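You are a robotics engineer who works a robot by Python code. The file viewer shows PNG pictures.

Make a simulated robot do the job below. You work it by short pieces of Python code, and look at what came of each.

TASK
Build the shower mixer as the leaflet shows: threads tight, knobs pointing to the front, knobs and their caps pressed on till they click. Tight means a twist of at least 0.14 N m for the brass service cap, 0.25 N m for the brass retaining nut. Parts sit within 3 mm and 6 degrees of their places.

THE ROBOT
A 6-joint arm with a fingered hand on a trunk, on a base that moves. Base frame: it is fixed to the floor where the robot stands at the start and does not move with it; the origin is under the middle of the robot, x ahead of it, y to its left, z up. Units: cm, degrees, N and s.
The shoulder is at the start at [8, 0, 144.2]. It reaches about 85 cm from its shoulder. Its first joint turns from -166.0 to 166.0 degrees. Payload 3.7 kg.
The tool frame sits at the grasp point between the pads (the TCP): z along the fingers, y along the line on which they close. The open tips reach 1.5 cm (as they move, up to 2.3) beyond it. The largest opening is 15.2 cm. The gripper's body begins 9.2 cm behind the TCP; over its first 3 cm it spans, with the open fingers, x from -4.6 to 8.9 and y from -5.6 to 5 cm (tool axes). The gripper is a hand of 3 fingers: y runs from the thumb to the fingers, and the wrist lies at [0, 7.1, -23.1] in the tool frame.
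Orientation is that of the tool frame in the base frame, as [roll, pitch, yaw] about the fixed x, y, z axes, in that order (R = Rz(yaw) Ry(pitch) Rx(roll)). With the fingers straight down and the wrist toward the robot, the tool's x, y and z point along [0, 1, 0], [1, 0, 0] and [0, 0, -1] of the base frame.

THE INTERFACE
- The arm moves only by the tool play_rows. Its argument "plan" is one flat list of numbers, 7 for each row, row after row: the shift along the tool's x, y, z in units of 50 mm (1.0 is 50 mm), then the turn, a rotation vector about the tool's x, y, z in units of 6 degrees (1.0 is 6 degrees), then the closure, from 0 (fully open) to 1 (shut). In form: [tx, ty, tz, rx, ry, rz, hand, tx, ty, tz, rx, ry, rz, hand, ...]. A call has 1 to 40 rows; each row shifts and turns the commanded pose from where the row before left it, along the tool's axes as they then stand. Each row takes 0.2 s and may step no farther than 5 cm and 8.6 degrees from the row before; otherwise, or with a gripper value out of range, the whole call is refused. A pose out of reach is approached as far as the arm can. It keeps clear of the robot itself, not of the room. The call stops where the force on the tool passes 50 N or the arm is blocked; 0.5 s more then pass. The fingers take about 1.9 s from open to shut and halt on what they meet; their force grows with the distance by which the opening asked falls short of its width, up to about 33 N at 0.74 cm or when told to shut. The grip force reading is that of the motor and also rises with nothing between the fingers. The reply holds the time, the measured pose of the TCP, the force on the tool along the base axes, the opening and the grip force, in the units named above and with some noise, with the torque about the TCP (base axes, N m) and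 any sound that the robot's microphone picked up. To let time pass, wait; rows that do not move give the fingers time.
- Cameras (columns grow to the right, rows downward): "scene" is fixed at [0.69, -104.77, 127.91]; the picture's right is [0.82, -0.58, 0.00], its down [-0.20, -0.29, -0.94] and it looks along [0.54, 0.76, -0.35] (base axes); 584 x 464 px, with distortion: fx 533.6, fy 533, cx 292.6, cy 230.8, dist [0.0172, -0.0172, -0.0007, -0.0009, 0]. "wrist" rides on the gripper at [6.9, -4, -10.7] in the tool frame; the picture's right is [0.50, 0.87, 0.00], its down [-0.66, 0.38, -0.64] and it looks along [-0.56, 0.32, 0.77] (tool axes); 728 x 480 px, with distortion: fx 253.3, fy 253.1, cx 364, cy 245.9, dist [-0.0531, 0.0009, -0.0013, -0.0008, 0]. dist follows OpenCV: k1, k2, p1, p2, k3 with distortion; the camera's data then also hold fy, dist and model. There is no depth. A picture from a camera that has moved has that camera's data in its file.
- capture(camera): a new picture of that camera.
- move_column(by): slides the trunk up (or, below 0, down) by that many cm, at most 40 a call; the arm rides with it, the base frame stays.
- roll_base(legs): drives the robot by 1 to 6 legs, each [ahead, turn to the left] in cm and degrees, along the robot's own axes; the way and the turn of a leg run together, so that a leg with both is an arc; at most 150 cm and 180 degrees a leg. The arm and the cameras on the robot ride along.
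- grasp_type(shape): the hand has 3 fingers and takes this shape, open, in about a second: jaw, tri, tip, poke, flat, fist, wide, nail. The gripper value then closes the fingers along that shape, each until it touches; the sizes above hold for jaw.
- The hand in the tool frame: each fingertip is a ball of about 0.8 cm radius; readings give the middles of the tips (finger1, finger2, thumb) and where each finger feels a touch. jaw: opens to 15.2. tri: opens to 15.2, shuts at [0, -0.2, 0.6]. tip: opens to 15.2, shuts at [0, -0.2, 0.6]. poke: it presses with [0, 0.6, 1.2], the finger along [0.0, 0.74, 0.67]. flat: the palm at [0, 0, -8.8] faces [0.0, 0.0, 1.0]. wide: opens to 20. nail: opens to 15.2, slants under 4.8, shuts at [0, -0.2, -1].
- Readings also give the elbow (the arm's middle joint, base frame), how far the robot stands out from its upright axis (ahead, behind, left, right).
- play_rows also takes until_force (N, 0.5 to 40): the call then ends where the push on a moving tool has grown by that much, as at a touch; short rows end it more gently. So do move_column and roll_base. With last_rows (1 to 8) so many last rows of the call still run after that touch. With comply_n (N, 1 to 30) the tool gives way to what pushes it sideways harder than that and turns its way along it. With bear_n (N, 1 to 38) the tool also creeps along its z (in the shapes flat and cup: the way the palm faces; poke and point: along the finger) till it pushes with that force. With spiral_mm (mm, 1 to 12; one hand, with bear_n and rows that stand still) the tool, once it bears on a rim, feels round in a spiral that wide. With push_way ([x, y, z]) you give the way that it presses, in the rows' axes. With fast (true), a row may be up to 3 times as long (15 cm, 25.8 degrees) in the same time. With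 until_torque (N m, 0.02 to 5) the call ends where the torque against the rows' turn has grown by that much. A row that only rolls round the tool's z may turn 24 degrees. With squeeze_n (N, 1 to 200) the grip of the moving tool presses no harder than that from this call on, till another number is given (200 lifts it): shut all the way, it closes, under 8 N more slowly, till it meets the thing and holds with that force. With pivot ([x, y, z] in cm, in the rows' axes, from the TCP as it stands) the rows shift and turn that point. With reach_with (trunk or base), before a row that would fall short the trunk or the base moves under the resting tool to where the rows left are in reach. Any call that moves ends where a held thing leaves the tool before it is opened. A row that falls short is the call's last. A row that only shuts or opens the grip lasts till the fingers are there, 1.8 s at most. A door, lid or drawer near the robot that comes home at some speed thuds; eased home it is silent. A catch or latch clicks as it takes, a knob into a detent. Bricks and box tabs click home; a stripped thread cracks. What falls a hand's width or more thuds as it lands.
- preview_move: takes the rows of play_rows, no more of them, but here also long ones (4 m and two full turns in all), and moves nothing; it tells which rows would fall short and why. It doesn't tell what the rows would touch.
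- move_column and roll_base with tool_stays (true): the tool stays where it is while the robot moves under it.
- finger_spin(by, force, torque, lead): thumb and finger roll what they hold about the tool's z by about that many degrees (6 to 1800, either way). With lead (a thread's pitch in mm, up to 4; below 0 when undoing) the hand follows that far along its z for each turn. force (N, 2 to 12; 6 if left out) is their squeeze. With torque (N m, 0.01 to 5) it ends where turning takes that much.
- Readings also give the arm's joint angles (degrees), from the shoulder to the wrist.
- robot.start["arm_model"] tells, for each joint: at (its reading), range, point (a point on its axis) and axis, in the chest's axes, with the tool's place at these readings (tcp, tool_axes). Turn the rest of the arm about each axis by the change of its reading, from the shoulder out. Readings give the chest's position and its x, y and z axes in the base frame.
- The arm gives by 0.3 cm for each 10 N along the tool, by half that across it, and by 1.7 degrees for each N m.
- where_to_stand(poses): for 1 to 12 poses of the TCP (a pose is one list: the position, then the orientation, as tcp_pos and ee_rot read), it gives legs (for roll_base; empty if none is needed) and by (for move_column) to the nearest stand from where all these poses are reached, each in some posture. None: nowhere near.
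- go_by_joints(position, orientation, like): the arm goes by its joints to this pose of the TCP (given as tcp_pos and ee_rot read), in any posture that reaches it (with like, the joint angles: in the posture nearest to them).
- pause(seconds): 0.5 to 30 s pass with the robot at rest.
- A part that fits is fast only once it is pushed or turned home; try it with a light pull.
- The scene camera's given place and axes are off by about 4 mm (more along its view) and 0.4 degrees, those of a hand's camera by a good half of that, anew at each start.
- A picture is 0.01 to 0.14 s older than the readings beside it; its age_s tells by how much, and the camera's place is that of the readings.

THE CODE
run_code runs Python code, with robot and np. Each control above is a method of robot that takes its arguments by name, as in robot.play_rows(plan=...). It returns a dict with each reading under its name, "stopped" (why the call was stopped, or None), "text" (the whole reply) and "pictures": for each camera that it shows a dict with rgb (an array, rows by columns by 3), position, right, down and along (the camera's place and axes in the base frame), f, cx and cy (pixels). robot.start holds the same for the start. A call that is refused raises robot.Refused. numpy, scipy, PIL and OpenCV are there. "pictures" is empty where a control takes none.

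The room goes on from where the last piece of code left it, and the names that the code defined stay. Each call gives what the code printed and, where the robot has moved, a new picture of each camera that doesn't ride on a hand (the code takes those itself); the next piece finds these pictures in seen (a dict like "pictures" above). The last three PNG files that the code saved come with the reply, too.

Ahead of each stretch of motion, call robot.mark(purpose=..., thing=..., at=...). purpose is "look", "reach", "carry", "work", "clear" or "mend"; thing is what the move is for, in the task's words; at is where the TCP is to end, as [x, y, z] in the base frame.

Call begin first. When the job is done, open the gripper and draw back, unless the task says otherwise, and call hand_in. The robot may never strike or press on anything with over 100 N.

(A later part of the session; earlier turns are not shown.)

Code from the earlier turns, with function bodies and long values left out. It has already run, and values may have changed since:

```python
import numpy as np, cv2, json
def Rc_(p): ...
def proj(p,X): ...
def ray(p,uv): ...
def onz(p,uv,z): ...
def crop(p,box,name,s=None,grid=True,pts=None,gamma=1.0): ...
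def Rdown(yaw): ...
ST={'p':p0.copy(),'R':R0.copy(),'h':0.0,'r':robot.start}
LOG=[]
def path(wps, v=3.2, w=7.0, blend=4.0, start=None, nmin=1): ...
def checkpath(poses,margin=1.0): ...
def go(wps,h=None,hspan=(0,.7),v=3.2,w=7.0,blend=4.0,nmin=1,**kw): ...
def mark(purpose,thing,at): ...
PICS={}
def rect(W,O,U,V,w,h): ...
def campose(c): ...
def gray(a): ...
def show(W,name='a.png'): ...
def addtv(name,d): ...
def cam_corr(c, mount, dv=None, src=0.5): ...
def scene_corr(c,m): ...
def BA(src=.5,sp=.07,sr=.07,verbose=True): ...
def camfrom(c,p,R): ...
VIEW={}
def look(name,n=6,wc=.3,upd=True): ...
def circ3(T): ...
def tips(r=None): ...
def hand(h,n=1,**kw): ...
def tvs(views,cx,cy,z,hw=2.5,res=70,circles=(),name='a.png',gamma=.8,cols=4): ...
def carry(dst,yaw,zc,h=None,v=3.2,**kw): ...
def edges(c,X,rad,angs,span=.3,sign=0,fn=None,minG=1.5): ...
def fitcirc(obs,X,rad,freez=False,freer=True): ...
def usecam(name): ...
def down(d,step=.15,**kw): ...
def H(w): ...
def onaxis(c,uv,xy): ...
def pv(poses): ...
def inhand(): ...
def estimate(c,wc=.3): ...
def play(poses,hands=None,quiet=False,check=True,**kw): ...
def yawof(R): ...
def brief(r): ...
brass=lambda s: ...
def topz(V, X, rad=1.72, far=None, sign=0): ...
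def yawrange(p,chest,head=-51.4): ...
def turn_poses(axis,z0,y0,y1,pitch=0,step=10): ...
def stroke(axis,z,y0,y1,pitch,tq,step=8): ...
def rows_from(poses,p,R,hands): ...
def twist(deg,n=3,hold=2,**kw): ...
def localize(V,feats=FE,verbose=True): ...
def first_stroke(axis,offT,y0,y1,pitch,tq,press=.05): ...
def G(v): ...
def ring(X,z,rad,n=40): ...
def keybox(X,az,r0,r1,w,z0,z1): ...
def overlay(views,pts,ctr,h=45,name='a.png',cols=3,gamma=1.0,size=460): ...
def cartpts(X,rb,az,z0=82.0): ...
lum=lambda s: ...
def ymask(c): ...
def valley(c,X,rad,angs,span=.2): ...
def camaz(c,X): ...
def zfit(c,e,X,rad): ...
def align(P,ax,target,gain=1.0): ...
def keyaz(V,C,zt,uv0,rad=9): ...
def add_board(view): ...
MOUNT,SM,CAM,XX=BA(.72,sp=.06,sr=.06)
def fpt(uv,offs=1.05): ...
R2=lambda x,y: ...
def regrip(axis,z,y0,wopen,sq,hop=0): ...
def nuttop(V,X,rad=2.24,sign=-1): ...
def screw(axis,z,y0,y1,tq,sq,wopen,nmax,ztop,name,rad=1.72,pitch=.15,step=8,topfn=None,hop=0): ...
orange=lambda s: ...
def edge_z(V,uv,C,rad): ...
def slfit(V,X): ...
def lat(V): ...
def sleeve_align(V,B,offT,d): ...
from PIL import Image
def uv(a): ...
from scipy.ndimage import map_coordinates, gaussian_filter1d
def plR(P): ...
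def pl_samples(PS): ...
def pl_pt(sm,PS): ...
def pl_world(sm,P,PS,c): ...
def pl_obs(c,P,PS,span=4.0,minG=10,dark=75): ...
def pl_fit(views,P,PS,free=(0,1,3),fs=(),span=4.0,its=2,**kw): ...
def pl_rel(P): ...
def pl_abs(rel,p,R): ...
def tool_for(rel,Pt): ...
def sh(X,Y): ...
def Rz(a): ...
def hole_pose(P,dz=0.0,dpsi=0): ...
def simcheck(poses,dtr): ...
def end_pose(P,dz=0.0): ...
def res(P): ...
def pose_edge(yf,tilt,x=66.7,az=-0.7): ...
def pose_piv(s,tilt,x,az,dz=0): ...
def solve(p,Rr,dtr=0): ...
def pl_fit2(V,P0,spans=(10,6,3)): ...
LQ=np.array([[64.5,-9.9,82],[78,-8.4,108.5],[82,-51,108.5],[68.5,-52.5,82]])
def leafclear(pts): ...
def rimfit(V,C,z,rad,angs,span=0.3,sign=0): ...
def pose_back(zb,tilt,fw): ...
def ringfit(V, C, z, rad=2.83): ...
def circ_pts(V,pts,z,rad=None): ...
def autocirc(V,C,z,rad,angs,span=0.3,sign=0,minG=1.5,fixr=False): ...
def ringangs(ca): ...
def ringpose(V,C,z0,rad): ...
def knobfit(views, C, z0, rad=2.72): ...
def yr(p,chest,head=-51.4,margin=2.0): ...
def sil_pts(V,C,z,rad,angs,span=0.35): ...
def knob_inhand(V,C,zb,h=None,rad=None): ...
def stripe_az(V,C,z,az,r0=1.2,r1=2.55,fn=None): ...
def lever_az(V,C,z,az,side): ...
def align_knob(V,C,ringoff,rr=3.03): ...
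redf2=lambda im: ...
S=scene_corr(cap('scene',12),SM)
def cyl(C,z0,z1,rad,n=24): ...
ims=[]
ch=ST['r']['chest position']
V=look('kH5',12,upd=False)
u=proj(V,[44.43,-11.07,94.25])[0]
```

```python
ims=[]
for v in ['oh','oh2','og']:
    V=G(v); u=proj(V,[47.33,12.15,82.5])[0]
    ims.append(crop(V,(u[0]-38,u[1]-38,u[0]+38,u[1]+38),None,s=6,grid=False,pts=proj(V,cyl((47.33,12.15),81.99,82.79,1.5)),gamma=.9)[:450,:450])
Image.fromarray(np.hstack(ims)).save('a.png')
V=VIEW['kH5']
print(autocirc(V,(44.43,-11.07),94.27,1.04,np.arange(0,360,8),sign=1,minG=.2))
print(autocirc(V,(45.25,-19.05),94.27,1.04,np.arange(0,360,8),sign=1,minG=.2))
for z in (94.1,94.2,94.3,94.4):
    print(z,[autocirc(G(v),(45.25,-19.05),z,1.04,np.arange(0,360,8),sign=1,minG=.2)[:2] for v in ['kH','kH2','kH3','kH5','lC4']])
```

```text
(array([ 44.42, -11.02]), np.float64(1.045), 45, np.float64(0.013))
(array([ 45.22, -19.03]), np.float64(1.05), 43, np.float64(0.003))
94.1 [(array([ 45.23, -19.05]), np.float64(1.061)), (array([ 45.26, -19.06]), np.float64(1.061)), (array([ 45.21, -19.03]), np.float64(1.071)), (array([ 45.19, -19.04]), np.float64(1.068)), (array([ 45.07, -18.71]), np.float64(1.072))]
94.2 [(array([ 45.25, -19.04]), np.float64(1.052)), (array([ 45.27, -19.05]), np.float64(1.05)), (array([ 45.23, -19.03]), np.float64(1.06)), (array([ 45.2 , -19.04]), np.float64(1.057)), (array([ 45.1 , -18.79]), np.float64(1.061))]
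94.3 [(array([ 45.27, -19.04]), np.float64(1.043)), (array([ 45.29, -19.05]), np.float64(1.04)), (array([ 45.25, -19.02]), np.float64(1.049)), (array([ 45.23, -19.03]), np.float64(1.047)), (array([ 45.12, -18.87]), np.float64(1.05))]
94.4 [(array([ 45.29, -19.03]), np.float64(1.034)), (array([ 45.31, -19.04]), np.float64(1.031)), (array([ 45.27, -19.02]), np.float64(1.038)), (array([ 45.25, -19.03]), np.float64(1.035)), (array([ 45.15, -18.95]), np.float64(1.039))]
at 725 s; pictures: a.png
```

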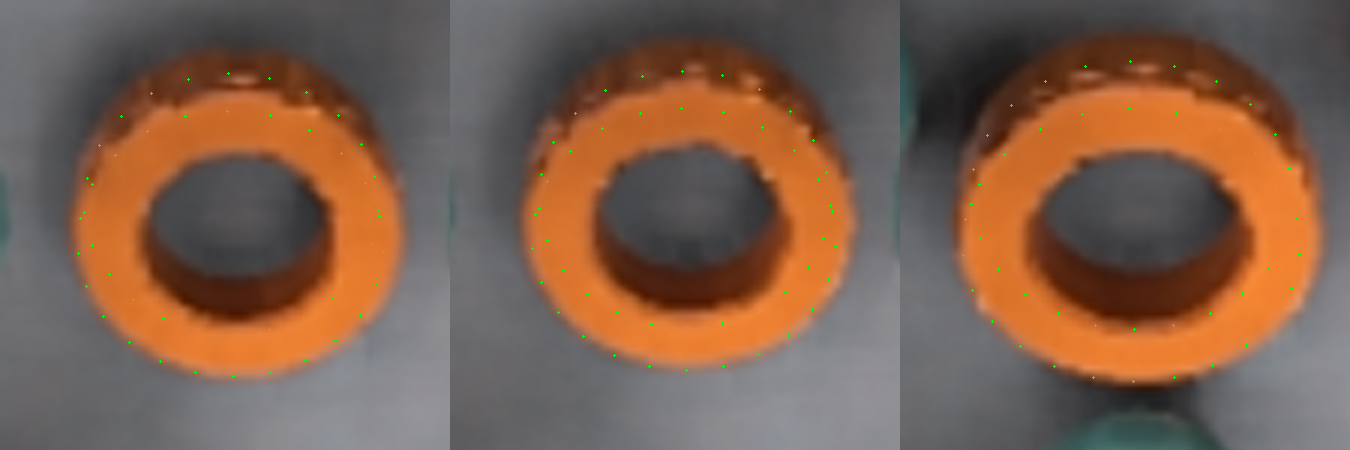

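```python
R=ST['R']; p=np.array([44.5,-11.14,93.65])
mark('clear','red-marked knob',[44.5,-11.14,97.6])
poses=[(p,R)]*3+path([([44.5,-11.14,97.6],R)],v=2.2,start=(p,R))
r=play(poses,[H(7.2)]*len(poses))
V=look('kH6',6)
print(autocirc(V,(44.43,-11.07),94.27,1.04,np.arange(0,360,8),sign=1,minG=.2),autocirc(V,(45.25,-19.05),94.27,1.04,np.arange(0,360,8),sign=1,minG=.2))
WC=np.array([61.03,-34.66])
mark('reach','white cap',[WC[0],WC[1],85.0])
r=robot.grasp_type(shape='nail'); ST['r']=r; ST['h']=0; LOG.append(r); print(brief(r))
Rw=Rdown(238)
wps=[([55,-26.5,95.5],Rdown(246)),([WC[0]-.5,WC[1]+.6,88.5],Rw),([WC[0],WC[1],85.0],Rw)]
poses=path(wps,v=2.8); print(len(poses),checkpath(poses))
hs=[H(3.2)*min(1,(i+1)/(len(poses)*.6)) for i in range(len(poses))]
for (q,Rq),h in zip(poses,hs):
    w=15.2*(1-h); rr=max(w/2+.8,6.0); ps=yawof(Rq)
    pts=[q+np.r_[uv(a)*(w/2+.8),-.6] for a in (ps-30,ps-150,ps+90)]+[q+np.r_[uv(a)*rr,4] for a in (ps-30,ps-150,ps+90)]
    print(q.round(1),round(w,1),np.round(leafclear(np.array(pts)),1),end='; ')
```

```text
time: 726.9 | tcp_pos: [44.38, -11.15, 97.45] | ee_rot: [179.9, -0.2, -97.7] | force: [0.2, 0.0, -0.2] | torque: [-0.02, 0.01, 0.03] | grip_width: 7.17 | grasp_force: 0.1 | joint angles: [-77.6, -10.4, 0.0, 129.7, -21.0, -85.0, -150.9] | joints allow a turn about the tool's z of: [50.0, -20.0]
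  ST [ 44.5  -11.14  97.6 ] yaw 262.0
look kH6 cam-cmd [-0.25  0.08 -0.28] tcp-cmd [-0.12 -0.01 -0.15] rot [0.24 0.1  0.22]
(array([ 44.45, -11.11]), np.float64(1.04), 45, np.float64(0.013)) (array([ 45.25, -19.07]), np.float64(1.046), 45, np.float64(0.007))
time: 727.8 | tcp_pos: [44.41, -11.15, 97.44] | ee_rot: [179.9, -0.2, -97.7] | force: [-0.1, 0.1, 0.7] | torque: [0.01, -0.05, -0.01] | grip_width: 14.41 | grasp_force: 0.2 | joint angles: [-77.6, -10.3, 0.0, 129.7, -21.0, -85.0, -151.0]
14 (np.float64(7.7), (7, array([ -43.,    4.,  108.,  -11.,  -73., -164.])))
[ 44.9 -11.8  97.3] 13.8 17.7; [ 46.1 -13.6  97.1] 12.3 17.3; [ 47.7 -15.9  96.8] 10.9 16.6; [ 49.2 -18.2  96.5] 9.5 16.0; [ 50.8 -20.4  96.3] 8.1 15.3; [ 52.4 -22.7  96. ] 6.6 14.6; [ 54.  -25.   95.6] 5.2 13.9; [ 55.5 -27.2  94.8] 3.8 12.4; [ 56.8 -29.   93.2] 3.2 10.8; [ 58.2 -30.8  91.5] 3.2 9.1; [ 59.5 -32.6  89.8] 3.2 7.4; [ 60.5 -34.   87.7] 3.2 5.7; [ 60.9 -34.5  85.7] 3.2 4.5; [ 61.  -34.7  85. ] 3.2 4.1;
at 728 s; pictures: scene
```

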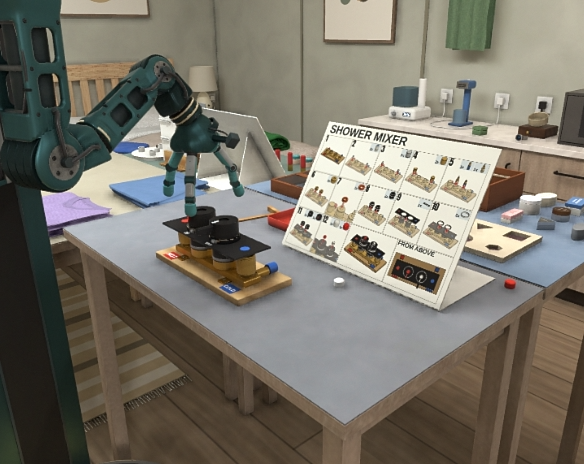

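```python
wps=[([53.5,-24.3,97.3],Rdown(246)),([WC[0]-.5,WC[1]+.6,88.5],Rw),([WC[0],WC[1],84.6],Rw)]
poses=path(wps,v=2.8); hs=[H(3.2)*min(1,(i+1)/(len(poses)*.65)) for i in range(len(poses))]
r=play(poses,hs)
V=look('wch',8); show(V,'b.png')
for z in (82.9,83.0,83.1): print(z,autocirc(V,WC,z,1.0,np.arange(0,360,8),sign=-1,minG=2))
tvs(['wch'],WC[0],WC[1],83.0,hw=3,res=100,circles=[(WC[0],WC[1],1.0)],name='a.png',gamma=1.2); print(r['fingertips'])
```

```text
time: 731.2 | tcp_pos: [60.94, -34.59, 84.58] | ee_rot: [180.0, 0.2, -122.1] | force: [0.6, -0.5, 0.4] | torque: [0.01, 0.03, 0.02] | grip_width: 3.17 | grasp_force: 0.2 | joint angles: [-34.8, 16.5, 0.0, 69.0, -13.2, -47.2, -159.2] | joints allow a turn about the tool's z of: [90.0, 0.0]
  ST [ 61.03 -34.66  84.6 ] yaw 238.0
look wch cam-cmd [-0.08  0.14 -0.15] tcp-cmd [-0.09  0.07 -0.02] rot [ 0.13 -0.12  0.02]
82.9 (array([ 60.99, -34.65]), np.float64(1.0), 45, np.float64(0.01))
83.0 (array([ 60.99, -34.71]), np.float64(0.991), 45, np.float64(0.009))
83.1 (array([ 60.98, -34.78]), np.float64(0.981), 45, np.float64(0.01))
[[2.17, 1.18, -0.98], [-2.13, 1.21, -1.03], [-0.05, -2.4, -1.0]]
at 731 s; pictures: scene, b.png, a.png
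```

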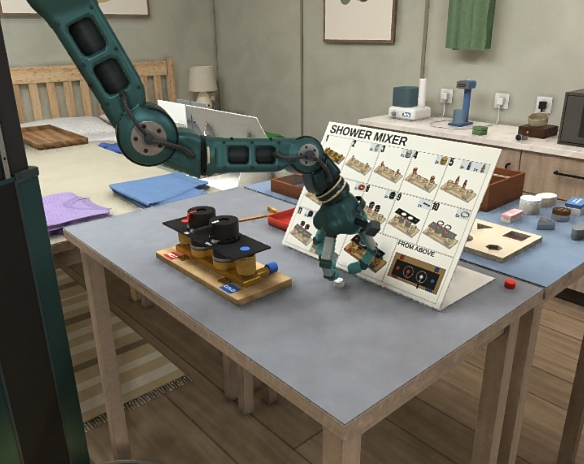

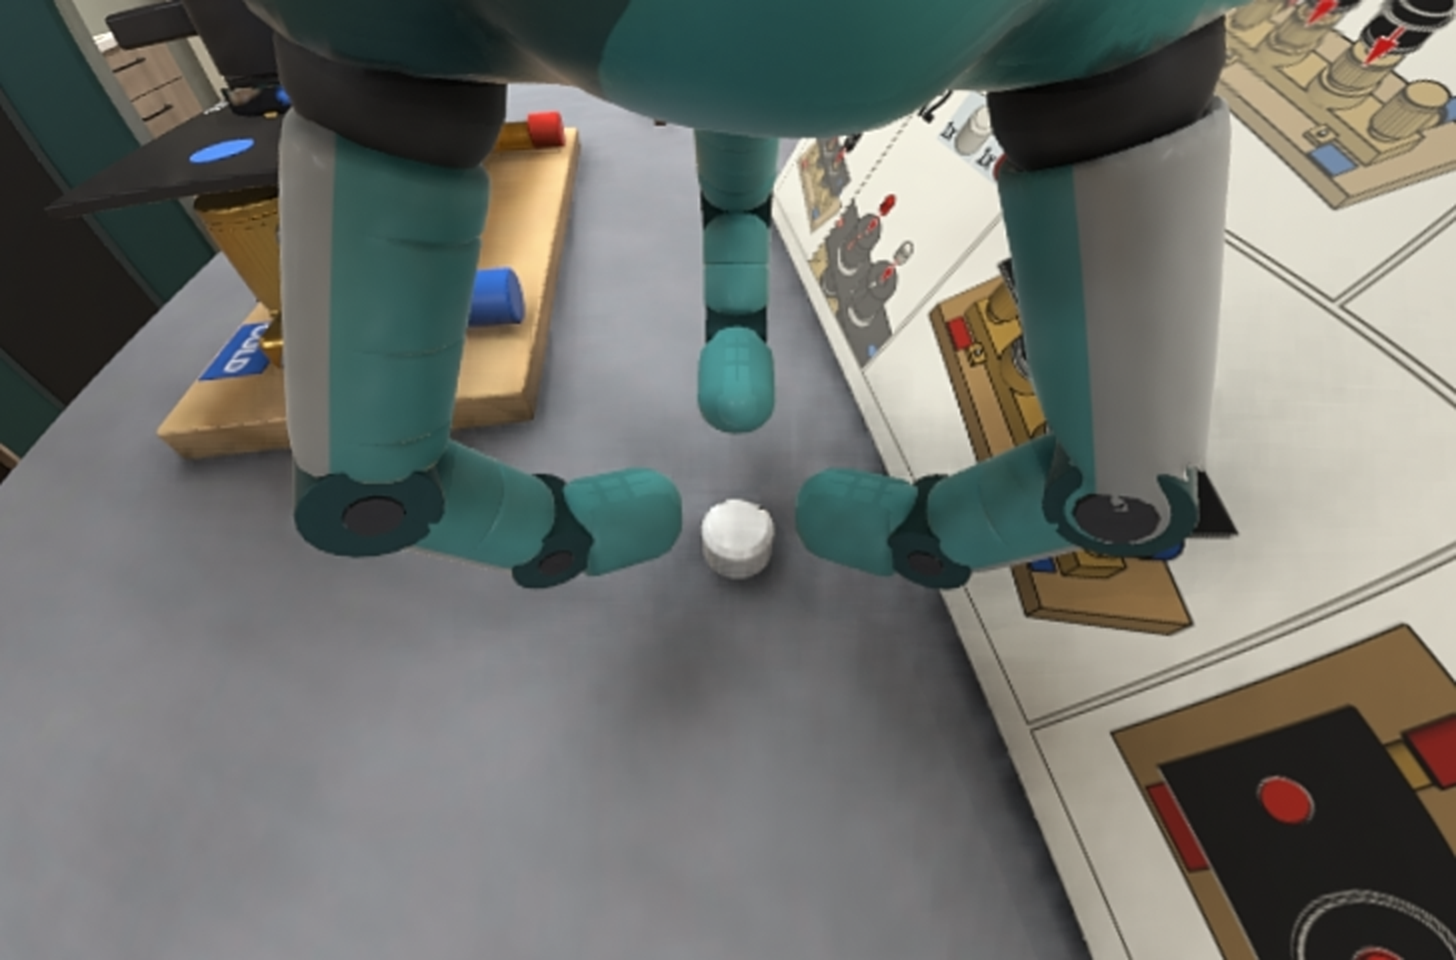

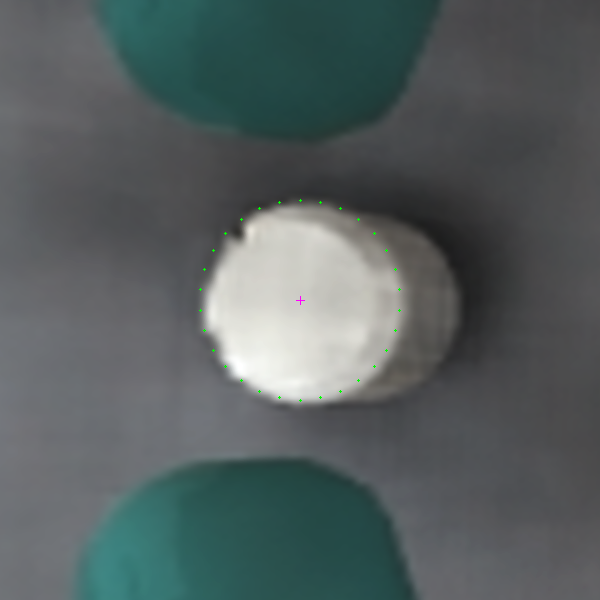

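```python
V=look('wch2',24,upd=False); u=proj(V,[61,-34.66,82.6])[0]
a=crop(V,(u[0]-30,u[1]-30,u[0]+30,u[1]+30),None,s=12,grid=False,gamma=1.3)[::-1,::-1]
Image.fromarray(a).save('a.png')
LQa=np.array(LQ,float)
best=[]
# icon of step 12: find views which see it closest
X=onz(S,(336,223),0)
n=np.cross(LQa[1]-LQa[0],LQa[3]-LQa[0]); n/=np.linalg.norm(n)
def onleaf(V,px):
    d=ray(V,px); o=np.array(V['position']); return o+d*((LQa[0]-o)@n/(d@n))
Xi=onleaf(S,(340,225)); print(Xi)
for k in list(VIEW.keys())+list(CAM.keys()):
    Vv=G(k); c=(Xi-np.array(Vv['position']))@Rc_(Vv).T
    if c[2]>0 and abs(c[0]/c[2])<1.4 and abs(c[1]/c[2])<.9 and Vv['f']<300: best.append((round(float(np.linalg.norm(c)),1),k))
best.sort(); print(best[:12])
ex=(LQa[3]-LQa[0]); ex/=np.linalg.norm(ex); ey=np.cross(n,ex); ey*= -np.sign(ey[2])
ims=[rect(G(k),Xi-ex*6-ey*3,ex*12,ey*13,360,390) for _,k in best[:8]]
Image.fromarray(np.vstack([np.hstack(ims[:4]),np.hstack(ims[4:8])]).astype(np.uint8)).save('b.png')
```

```text
look wch2 cam-cmd [-0.02  0.05 -0.07] tcp-cmd [-0.03 -0.01  0.06] rot [ 0.04 -0.04  0.01]
[ 69.71 -24.66  89.43]
[(14.7, 'n1c'), (14.7, 'n1g'), (20.7, 'wch2'), (20.8, 'wch'), (26.5, 'bg'), (26.6, 'bc'), (27.4, 'leaf'), (28.3, 'kh'), (28.7, 'bh'), (28.7, 'bh'), (29.8, 'cvC3'), (29.8, 'cvC4')]
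at 731 s; pictures: a.png, b.png
```

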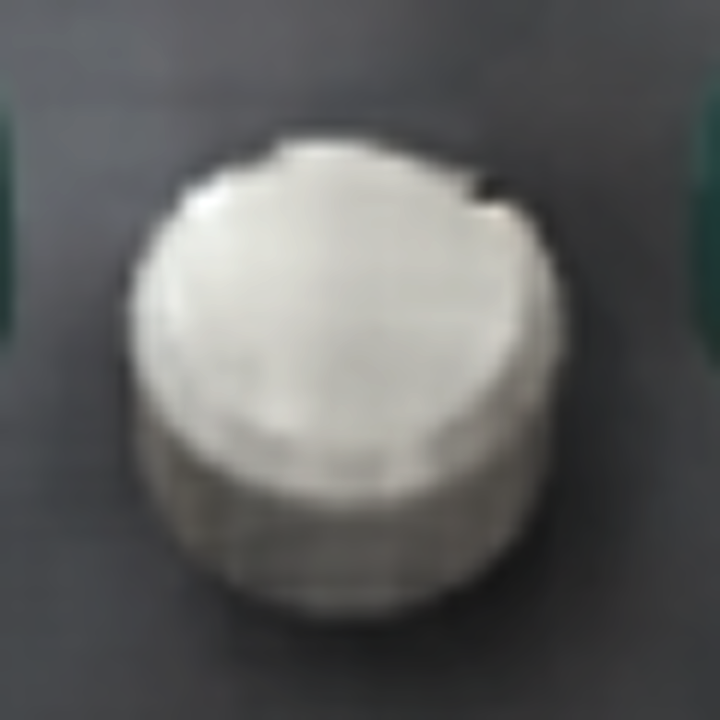

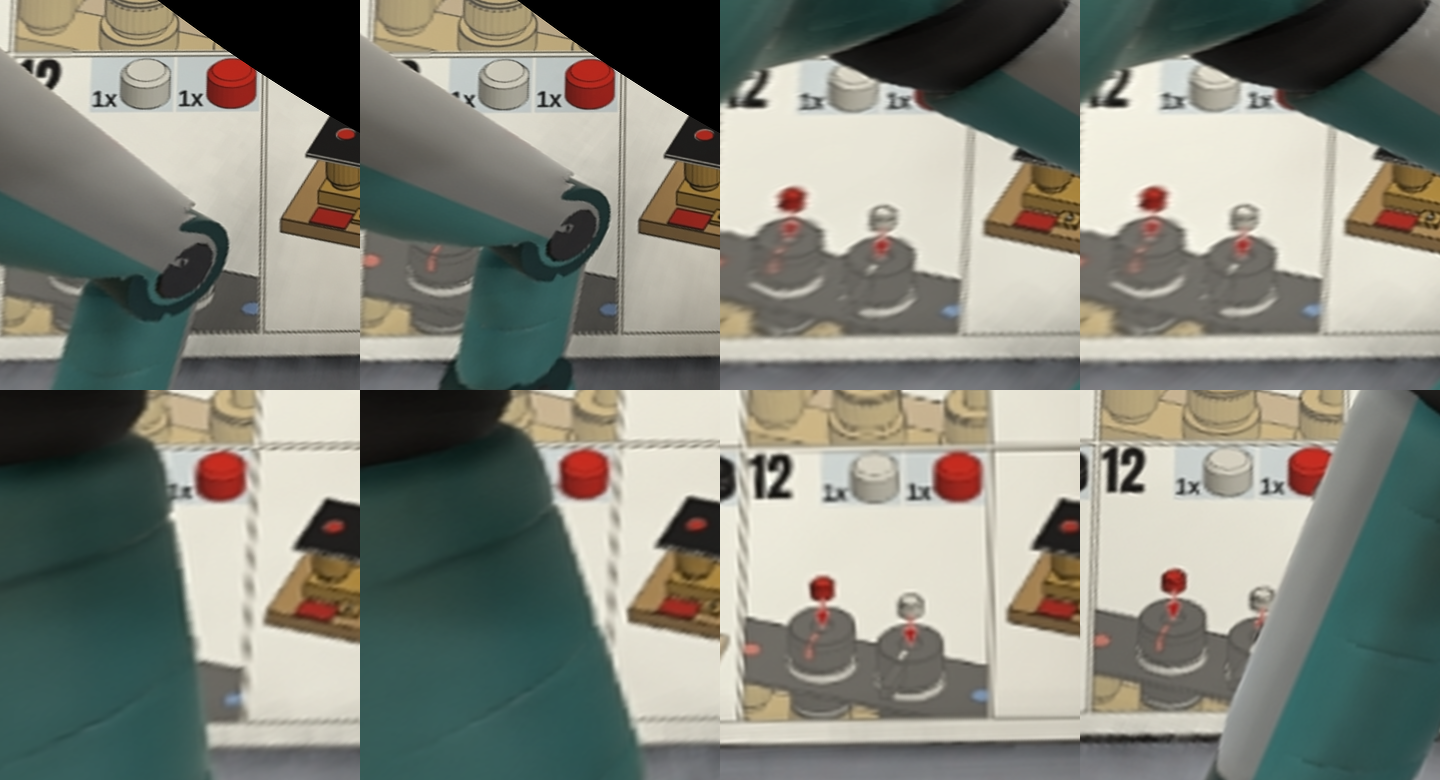

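```python
Rw=ST['R']; C=np.array([60.99,-34.67])
mark('reach','white cap',[C[0],C[1],81.9])
zs=[84.0,83.3,82.7,82.35,82.15,82.0,81.9,81.8,81.7,81.6,81.5]
r=play([(np.r_[C,z],Rdown(238)) for z in zs],[H(2.7)]*len(zs),until_force=1.5)
V=look('wcg',8,upd=False); print(r['fingertips'],campose(PICS['wcg'])[0]); show(V,'b.png')
```

```text
time: 734.1 | tcp_pos: [60.95, -34.62, 81.88] | ee_rot: [-179.9, 0.2, -122.0] | force: [-0.4, 0.2, -0.3] | torque: [0.01, -0.01, 0.01] | grip_width: 2.69 | grasp_force: 0.0 | joint angles: [-34.8, 18.2, 0.0, 60.0, -15.0, -40.1, -156.7] | joints allow a turn about the tool's z of: [70.0, 0.0] | stopped in row 11: the force on the tool changed by as much as was asked; the commanded pose now lies on the row's line, as far along as the tool got
  ST [ 60.99 -34.67  81.66] yaw 238.0
look wcg cam-cmd [-0.01 -0.15 -0.09] tcp-cmd [-0.04  0.05  0.22] rot [ 0.09 -0.12  0.06]
[[1.87, 1.08, -0.91], [-1.96, 1.14, -0.94], [0.03, -2.26, -1.01]] [ 60.98 -34.82  81.57]
at 734 s; pictures: scene, b.png
```

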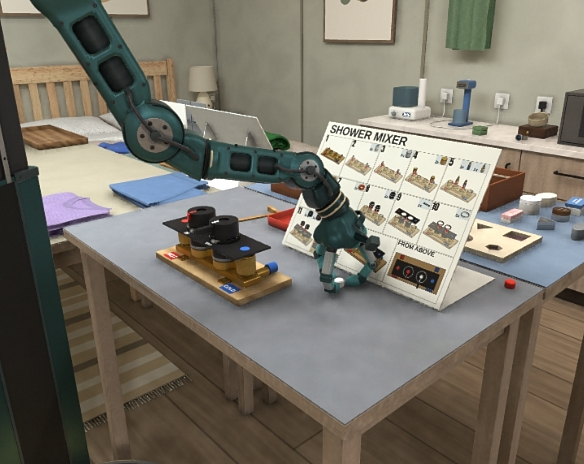

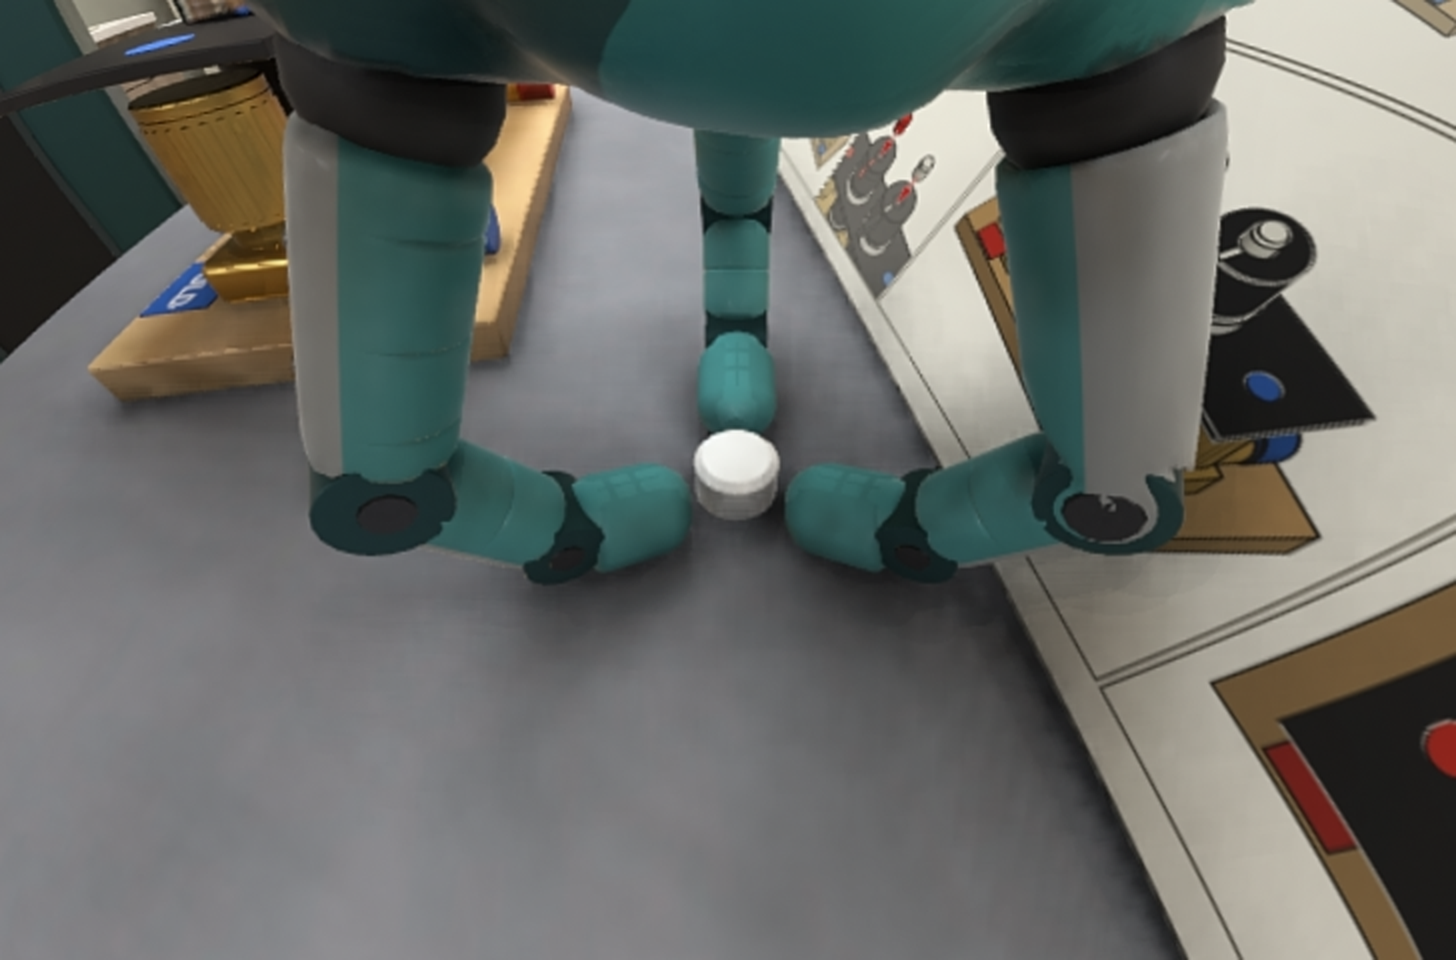

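```python
p=ST['p']+[0,0,.1]; R=ST['R']
r=play([(p,R)]*4,[H(1.2)]*4,squeeze_n=5)
V=look('wcc',8,upd=False); print(r['fingertips'],campose(PICS['wcc'])[0])
a=crop(V,(320,205,400,275),None,s=8,grid=False,gamma=1.2)[::-1,::-1]; b=crop(VIEW['wcg'],(320,205,400,275),None,s=8,grid=False,gamma=1.2)[::-1,::-1]
Image.fromarray(np.hstack([b,a])).save('a.png')
```

```text
time: 735.4 | tcp_pos: [61.07, -34.63, 81.88] | ee_rot: [-179.9, 0.2, -122.0] | force: [-0.2, -0.6, -0.1] | mean force: [-0.03, -0.07, -0.14] | torque: [0.01, -0.01, 0.0] | grip_width: 1.75 | grasp_force: 4.8 | touch: [[0.97, 0.53, -0.97], [-0.79, 0.54, -1.05], [-0.05, -0.87, -1.13]] | joint angles: [-34.8, 18.2, 0.0, 60.3, -14.9, -40.3, -156.8] | joints allow a turn about the tool's z of: [70.0, 0.0]
  ST [ 60.99 -34.67  81.75] yaw 238.0
look wcc cam-cmd [-0.04 -0.01  0.02] tcp-cmd [0.08 0.04 0.12] rot [ 0.06 -0.07  0.06]
[[1.32, 0.84, -1.08], [-1.37, 0.73, -1.13], [0.0, -1.54, -1.18]] [ 60.95 -34.68  81.77]
at 735 s; pictures: scene, a.png
```

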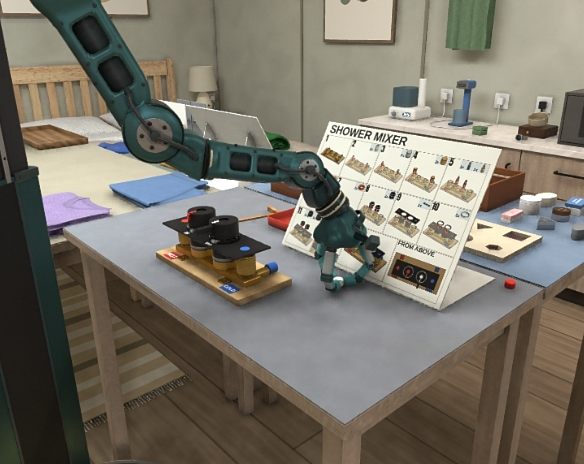

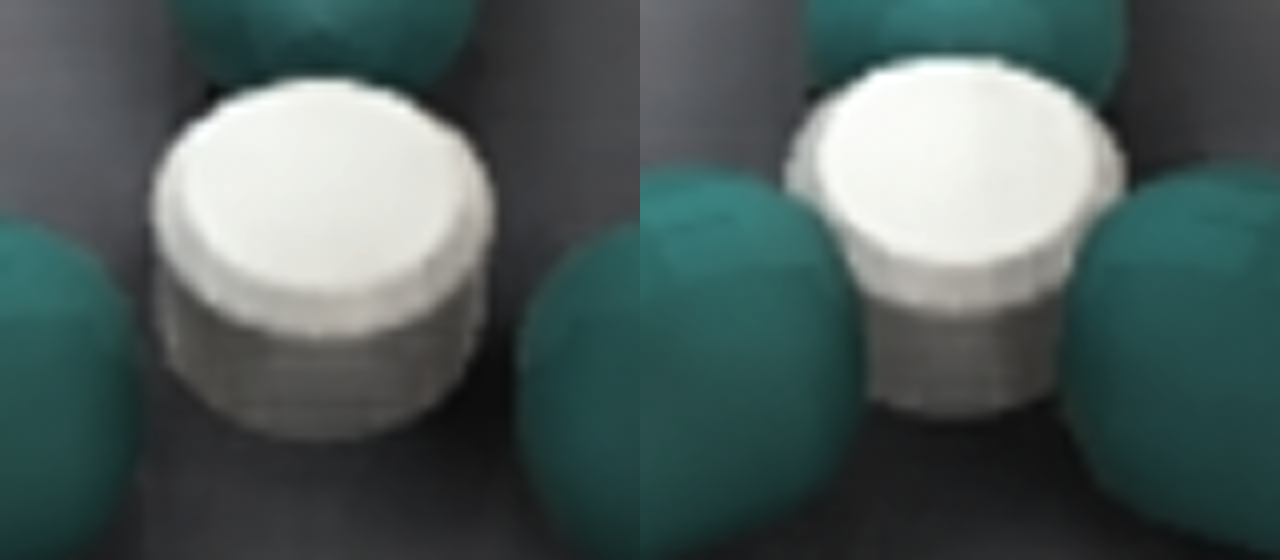

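```python
p=ST['p'].copy(); R=ST['R']
mark('carry','white cap',[45.25,-19.05,94.1])
r=play([(p+[0,0,d],R) for d in (.3,.9,1.7,2.5,3.0)])
V=look('wcl',8); print(r['fingertips'])
a=crop(V,(320,205,400,275),None,s=8,grid=False,gamma=1.2)[::-1,::-1]; b=crop(VIEW['wcc'],(320,205,400,275),None,s=8,grid=False,gamma=1.2)[::-1,::-1]
Image.fromarray(np.hstack([b,a])).save('a.png')
```

```text
time: 736.9 | tcp_pos: [61.13, -34.59, 84.74] | ee_rot: [-179.9, 0.2, -122.0] | force: [0.7, 0.3, 0.1] | torque: [0.02, -0.02, 0.0] | grip_width: 1.65 | grasp_force: 5.7 | touch: [[0.89, 0.53, -0.88], [-0.78, 0.46, -0.93], [-0.02, -0.86, -1.12]] | joint angles: [-34.8, 16.5, 0.0, 69.5, -13.1, -47.6, -159.3] | joints allow a turn about the tool's z of: [90.0, 0.0]
  ST [ 60.99 -34.67  84.75] yaw 238.0
look wcl cam-cmd [-0.11  0.03 -0.1 ] tcp-cmd [ 0.14  0.08 -0.02] rot [ 0.06 -0.06  0.07]
[[1.32, 0.84, -1.08], [-1.39, 0.81, -0.96], [0.1, -1.59, -1.06]]
at 737 s; pictures: scene, a.png
```

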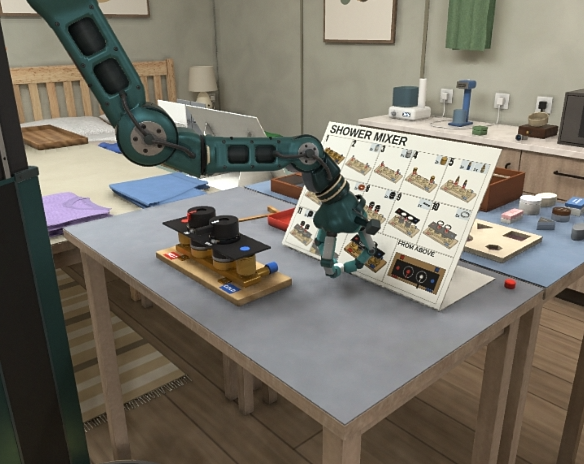

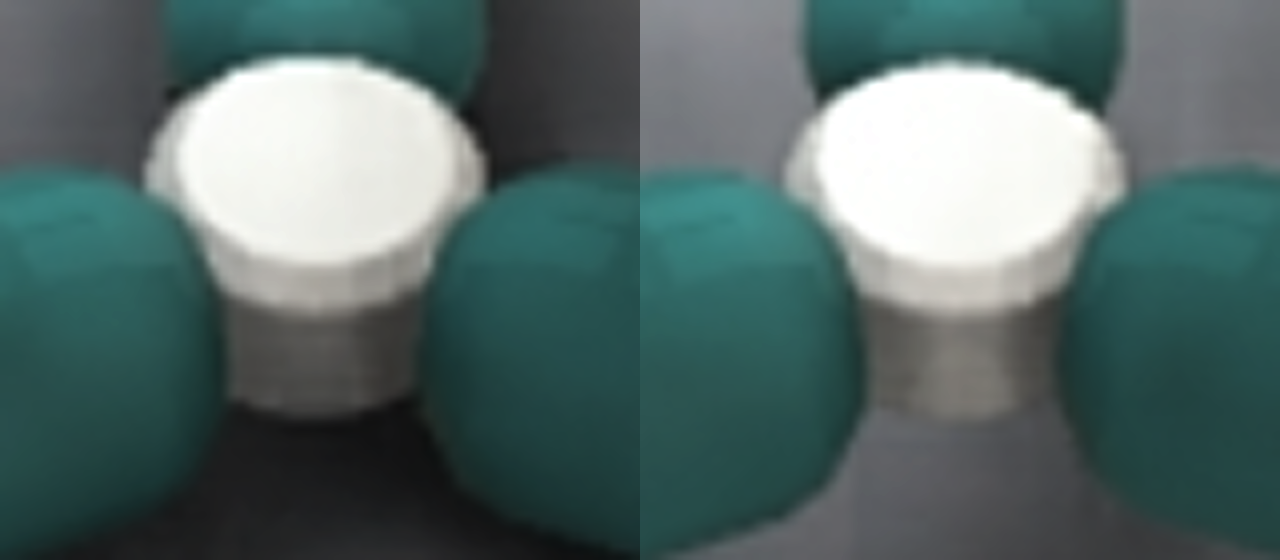

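```python
Rk=Rdown(248)
wps=[([58.5,-32,92],Rdown(238)),([52.5,-26,96.8],Rdown(243)),([45.25,-19.05,96.4],Rk)]
r=go(wps,v=2.0)
V=look('wcC',10); show(V,'b.png')
a=crop(V,(300,170,420,275),'a.png',gamma=.6)
```

```text
time: 740.6 | tcp_pos: [45.43, -19.05, 96.66] | ee_rot: [-179.9, -0.4, -112.4] | force: [0.2, -0.2, 0.6] | torque: [0.0, -0.02, 0.0] | grip_width: 1.63 | grasp_force: 5.2 | touch: [[0.91, 0.46, -0.96], [-0.8, 0.53, -1.03], [-0.05, -0.89, -1.03]] | joint angles: [-60.8, -11.5, 0.0, 128.7, -20.2, -82.3, -152.1] | joints allow a turn about the tool's z of: [50.0, -10.0]
  ST [ 45.25 -19.05  96.4 ] yaw 248.0
look wcC cam-cmd [0.02 0.04 0.03] tcp-cmd [0.18 0.   0.26] rot [-0.21  0.09 -0.29]
at 741 s; pictures: scene, b.png, a.png
```

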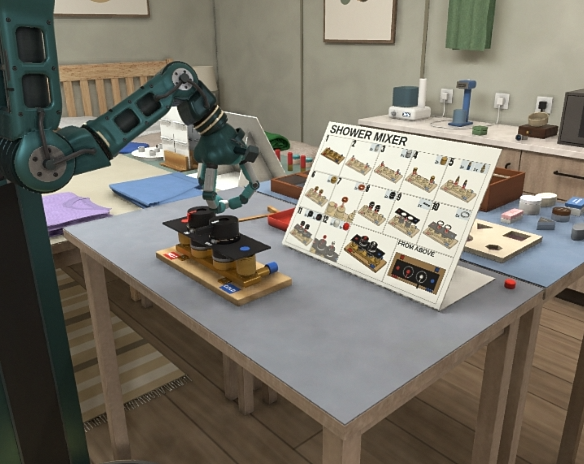

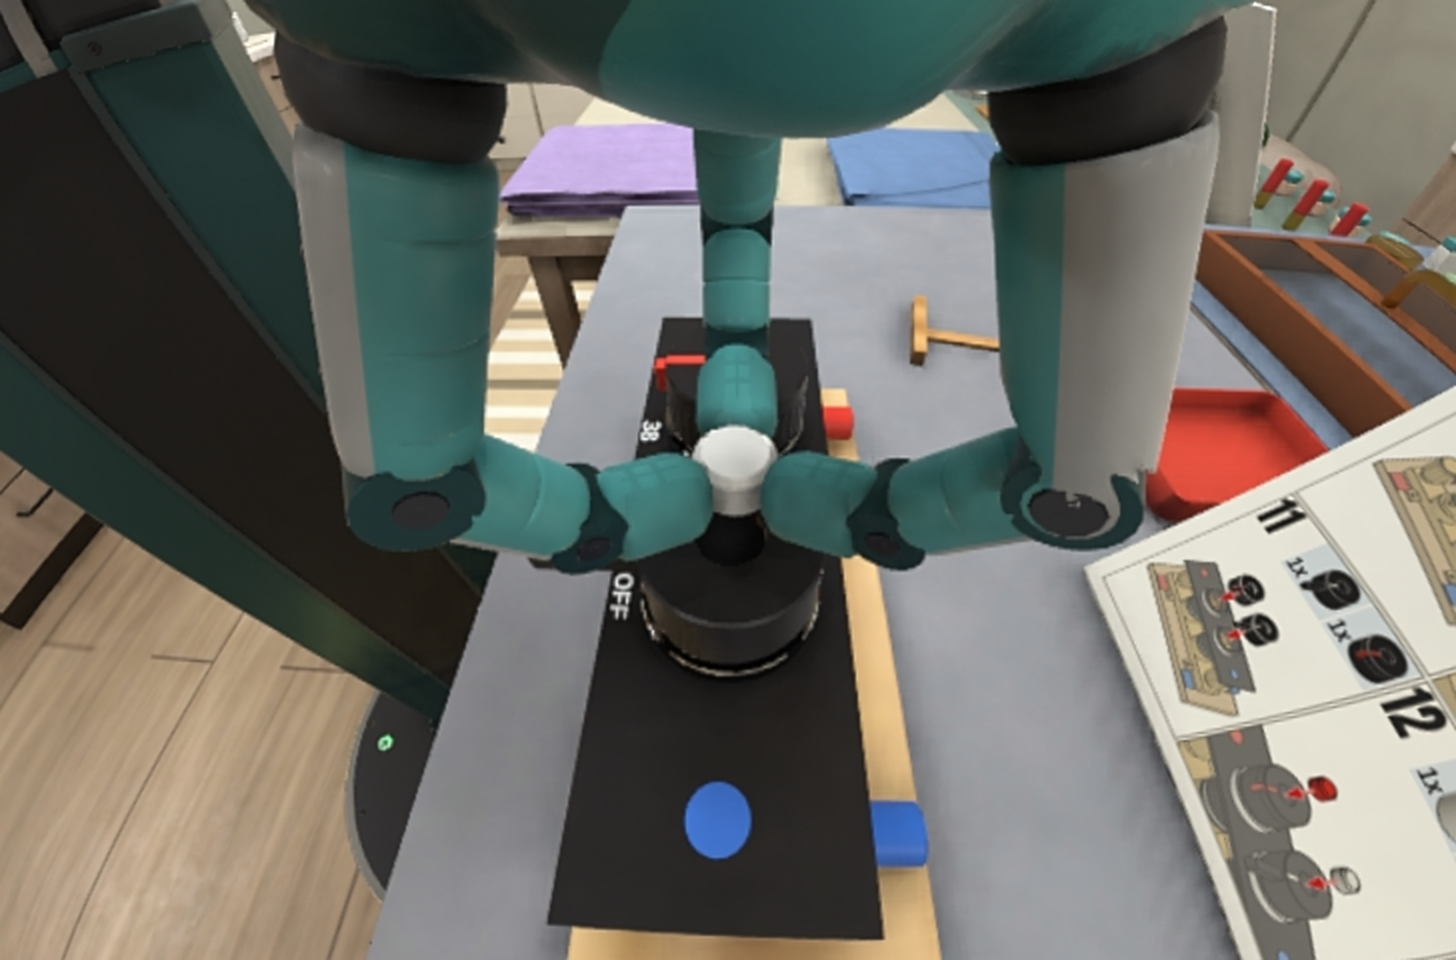

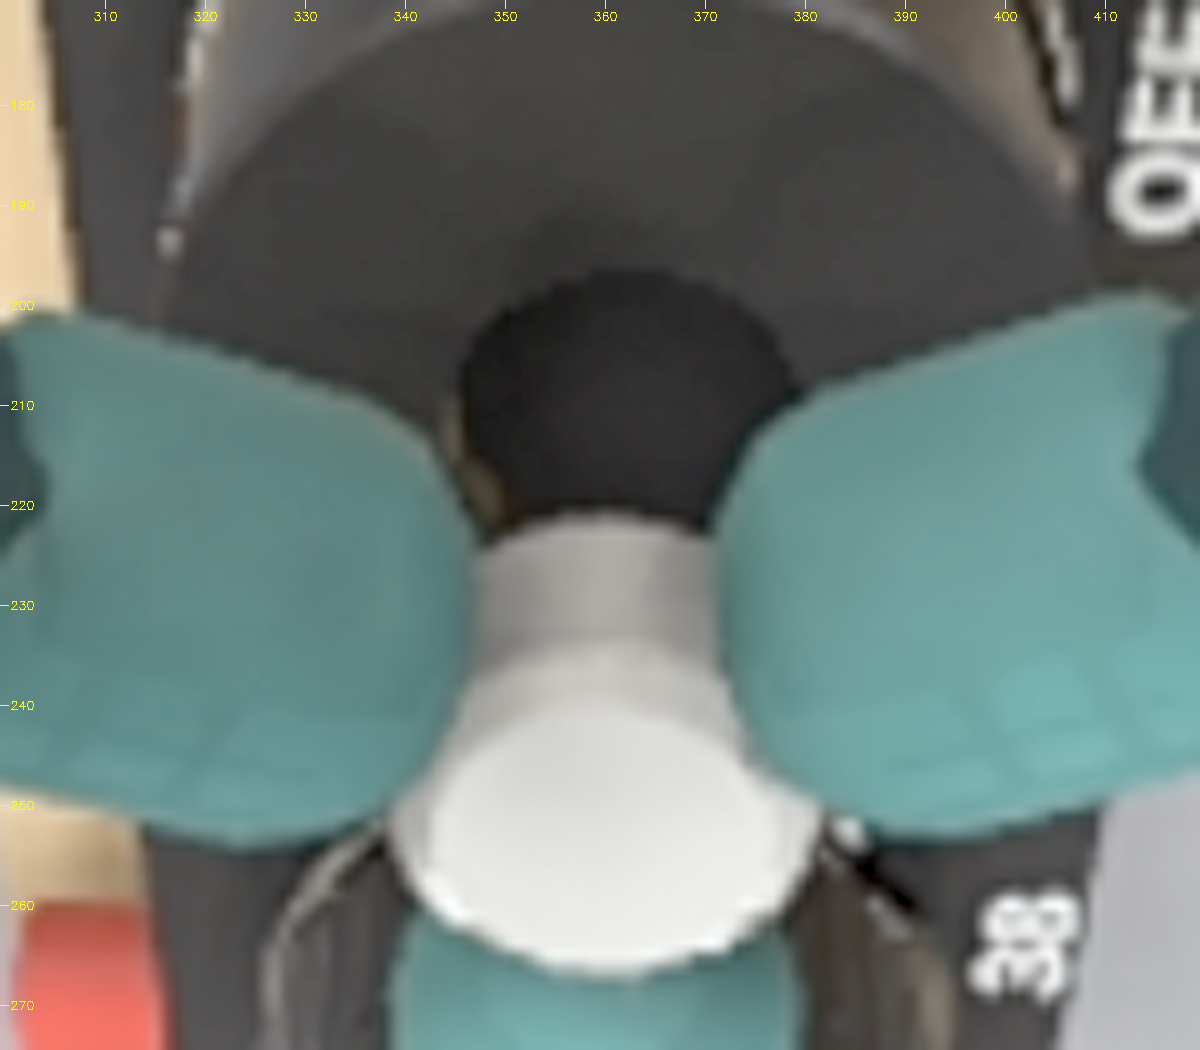

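```python
print(ST['p'],yawof(ST['R']),ST['r']['time'])
def capmeas(V,C,ztop=94.27,dz=0.15):
    pt=V['tool'][0]; Rt=V['tool'][1]; ps=yawof(Rt); ca=ps+30
    zb=pt[2]+dz
    top=autocirc(V,pt,zb+1.12,0.8,np.arange(0,360,8),span=.15,sign=-1,minG=1.0)
    bev=autocirc(V,pt,zb+0.93,1.0,np.r_[ca+np.arange(-24,25,4),ca+np.arange(92,125,4),ca-np.arange(92,125,4)],span=.15,sign=-1,minG=1.0,fixr=True)
    rec=autocirc(V,C,ztop,1.047,ca+np.arange(-80,81,5),span=.25,sign=1,minG=.15,fixr=True)
    return pt,top,bev,rec
for k in ['wcg','wcc','wcl','wcC']:
    V=VIEW[k]; pt=V['tool'][0]; ps=yawof(V['tool'][1]); ca=ps+30
    for zt in (1.2,1.3):
        t=autocirc(V,pt,pt[2]+zt,0.8,np.arange(0,360,8),span=.2,sign=-1,minG=1.0); d=t[0]-pt[:2]
        print(k,zt,pt.round(2),t,'along cam',round(d@uv(ca),3),'side',round(d@uv(ca+90),3))
V=VIEW['wcC']; print(capmeas(V,(45.25,-19.05)))
```

```text
[ 45.29 -19.03  96.46] 247.70889798320832 740.6
wcg 1.2 [ 60.98 -34.74  81.66] (array([ 60.94, -34.73]), np.float64(1.009), 45, np.float64(0.007)) along cam -0.008 side -0.034
wcg 1.3 [ 60.98 -34.74  81.66] (array([ 60.94, -34.64]), np.float64(0.845), 45, np.float64(0.015)) along cam -0.098 side -0.044
wcc 1.2 [ 60.99 -34.67  81.79] (array([ 60.98, -34.5 ]), np.float64(0.974), 40, np.float64(0.02)) along cam -0.172 side -0.015
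wcc 1.3 [ 60.99 -34.67  81.79] (array([ 60.93, -34.57]), np.float64(0.987), 44, np.float64(0.013)) along cam -0.102 side -0.059
wcl 1.2 [ 60.96 -34.64  84.7 ] (array([ 60.92, -34.48]), np.float64(0.98), 43, np.float64(0.01)) along cam -0.162 side -0.045
wcl 1.3 [ 60.96 -34.64  84.7 ] (array([ 60.9 , -34.56]), np.float64(0.98), 45, np.float64(0.009)) along cam -0.079 side -0.067
wcC 1.2 [ 45.29 -19.03  96.46] (array([ 45.21, -19.07]), np.float64(0.843), 31, np.float64(0.033)) along cam 0.035 side -0.085
wcC 1.3 [ 45.29 -19.03  96.46] (array([ 45.23, -18.98]), np.float64(0.995), 45, np.float64(0.015)) along cam -0.06 side -0.061
(array([ 45.29, -19.03,  96.46]), (array([ 45.28, -19.23]), np.float64(0.741), 27, np.float64(0.026)), (array([ 45.18, -18.82]), 1.0, 31, np.float64(0.02)), (array([ 45.1 , -18.95]), 1.047, 33, np.float64(0.011)))
at 741 s; pictures: none, as the robot has not moved
```

```python
R=Rdown(248); p=ST['p'].copy(); q=np.r_[p[:2]-.115*uv(8),94.65]
mark('carry','white cap',[q[0],q[1],94.1])
r=go([(q,R)],v=.8)
V=look('wcC2',12)
def edges(V):
    g=V['rgb'].astype(float).mean(2); out={}
    col=g[195:275,357:363].mean(1); gr=gaussian_filter1d(col,.8,order=1)
    pk=[i for i in range(1,len(gr)-1) if abs(gr[i])>=abs(gr[i-1]) and abs(gr[i])>abs(gr[i+1]) and abs(gr[i])>1.2]
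    return [(round(195+i+.5*(abs(gr[i-1])-abs(gr[i+1]))/(abs(gr[i-1])-2*abs(gr[i])+abs(gr[i+1])),2),round(gr[i],1)) for i in pk]
for k in ['wcg','wcc','wcl','wcC','wcC2']: print(k,edges(VIEW[k]))
pt=V['tool'][0]; ca=278
print(pt,autocirc(V,pt,94.27,1.047,ca+np.arange(-45,46,3),span=.25,sign=1,minG=.1,fixr=True))
crop(V,(300,175,420,275),'a.png',gamma=.5)
```

```text
time: 741.9 | tcp_pos: [45.38, -18.99, 94.72] | ee_rot: [179.9, 0.1, -111.8] | force: [0.8, -0.2, -0.1] | torque: [-0.01, 0.01, 0.02] | grip_width: 1.67 | grasp_force: 5.1 | touch: [[0.87, 0.39, -0.95], [-0.89, 0.43, -1.15], [-0.05, -0.93, -1.16]] | joint angles: [-60.4, -13.1, 0.0, 125.8, -19.6, -77.6, -151.1] | joints allow a turn about the tool's z of: [60.0, -10.0]
  ST [ 45.18 -19.04  94.65] yaw 248.0
look wcC2 cam-cmd [ 0.16  0.05 -0.05] tcp-cmd [0.2  0.05 0.07] rot [0.09 0.   0.09]
wcg [(np.float64(196.72), np.float64(-1.5)), (np.float64(200.16), np.float64(-1.7)), (np.float64(205.5), np.float64(-1.9)), (np.float64(213.48), np.float64(-2.9)), (np.float64(219.55), np.float64(11.5)), (np.float64(225.21), np.float64(3.7)), (np.float64(227.91), np.float64(3.5)), (np.float64(232.37), np.float64(25.5)), (np.float64(238.28), np.float64(14.6)), (np.float64(245.91), np.float64(1.3)), (np.float64(264.63), np.float64(-69.5)), (np.float64(270.66), np.float64(10.4))]
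wcc [(np.float64(198.0), np.float64(-2.5)), (np.float64(202.39), np.float64(-1.9)), (np.float64(205.07), np.float64(-2.4)), (np.float64(206.58), np.float64(-2.3)), (np.float64(213.18), np.float64(-1.6)), (np.float64(215.99), np.float64(-1.5)), (np.float64(219.23), np.float64(-1.4)), (np.float64(222.32), np.float64(18.4)), (np.float64(228.03), np.float64(3.3)), (np.float64(230.53), np.float64(2.3)), (np.float64(235.45), np.float64(22.5)), (np.float64(241.39), np.float64(21.0)), (np.float64(267.1), np.float64(-64.3)), (np.float64(270.02), np.float64(4.7)), (np.float64(272.69), np.float64(4.5))]
wcl [(np.float64(202.56), np.float64(1.2)), (np.float64(209.23), np.float64(1.4)), (np.float64(212.1), np.float64(1.6)), (np.float64(222.33), np.float64(8.5)), (np.float64(230.92), np.float64(-2.1)), (np.float64(235.44), np.float64(22.0)), (np.float64(241.09), np.float64(15.7)), (np.float64(266.45), np.float64(-52.5)), (np.float64(270.46), np.float64(4.8)), (np.float64(272.11), np.float64(5.1))]
wcC [(np.float64(196.75), np.float64(-3.6)), (np.float64(221.61), np.float64(38.5)), (np.float64(234.26), np.float64(12.7)), (np.float64(239.98), np.float64(7.8)), (np.float64(251.83), np.float64(2.7)), (np.float64(256.03), np.float64(2.0)), (np.float64(262.8), np.float64(1.7)), (np.float64(266.45), np.float64(-45.9)), (np.float64(272.21), np.float64(5.4))]
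wcC2 [(np.float64(206.58), np.float64(-1.4)), (np.float64(213.9), np.float64(-1.6)), (np.float64(221.78), np.float64(32.2)), (np.float64(227.8), np.float64(2.3)), (np.float64(229.57), np.float64(2.0)), (np.float64(234.71), np.float64(16.7)), (np.float64(239.94), np.float64(6.6)), (np.float64(250.44), np.float64(2.6)), (np.float64(252.63), np.float64(2.4)), (np.float64(259.18), np.float64(1.4)), (np.float64(262.66), np.float64(2.1)), (np.float64(266.83), np.float64(-47.5)), (np.float64(272.38), np.float64(4.4))]
[ 45.3  -19.01  94.64] (array([ 45.28, -18.94]), 1.047, 30, np.float64(0.02))
at 742 s; pictures: scene, a.png
```

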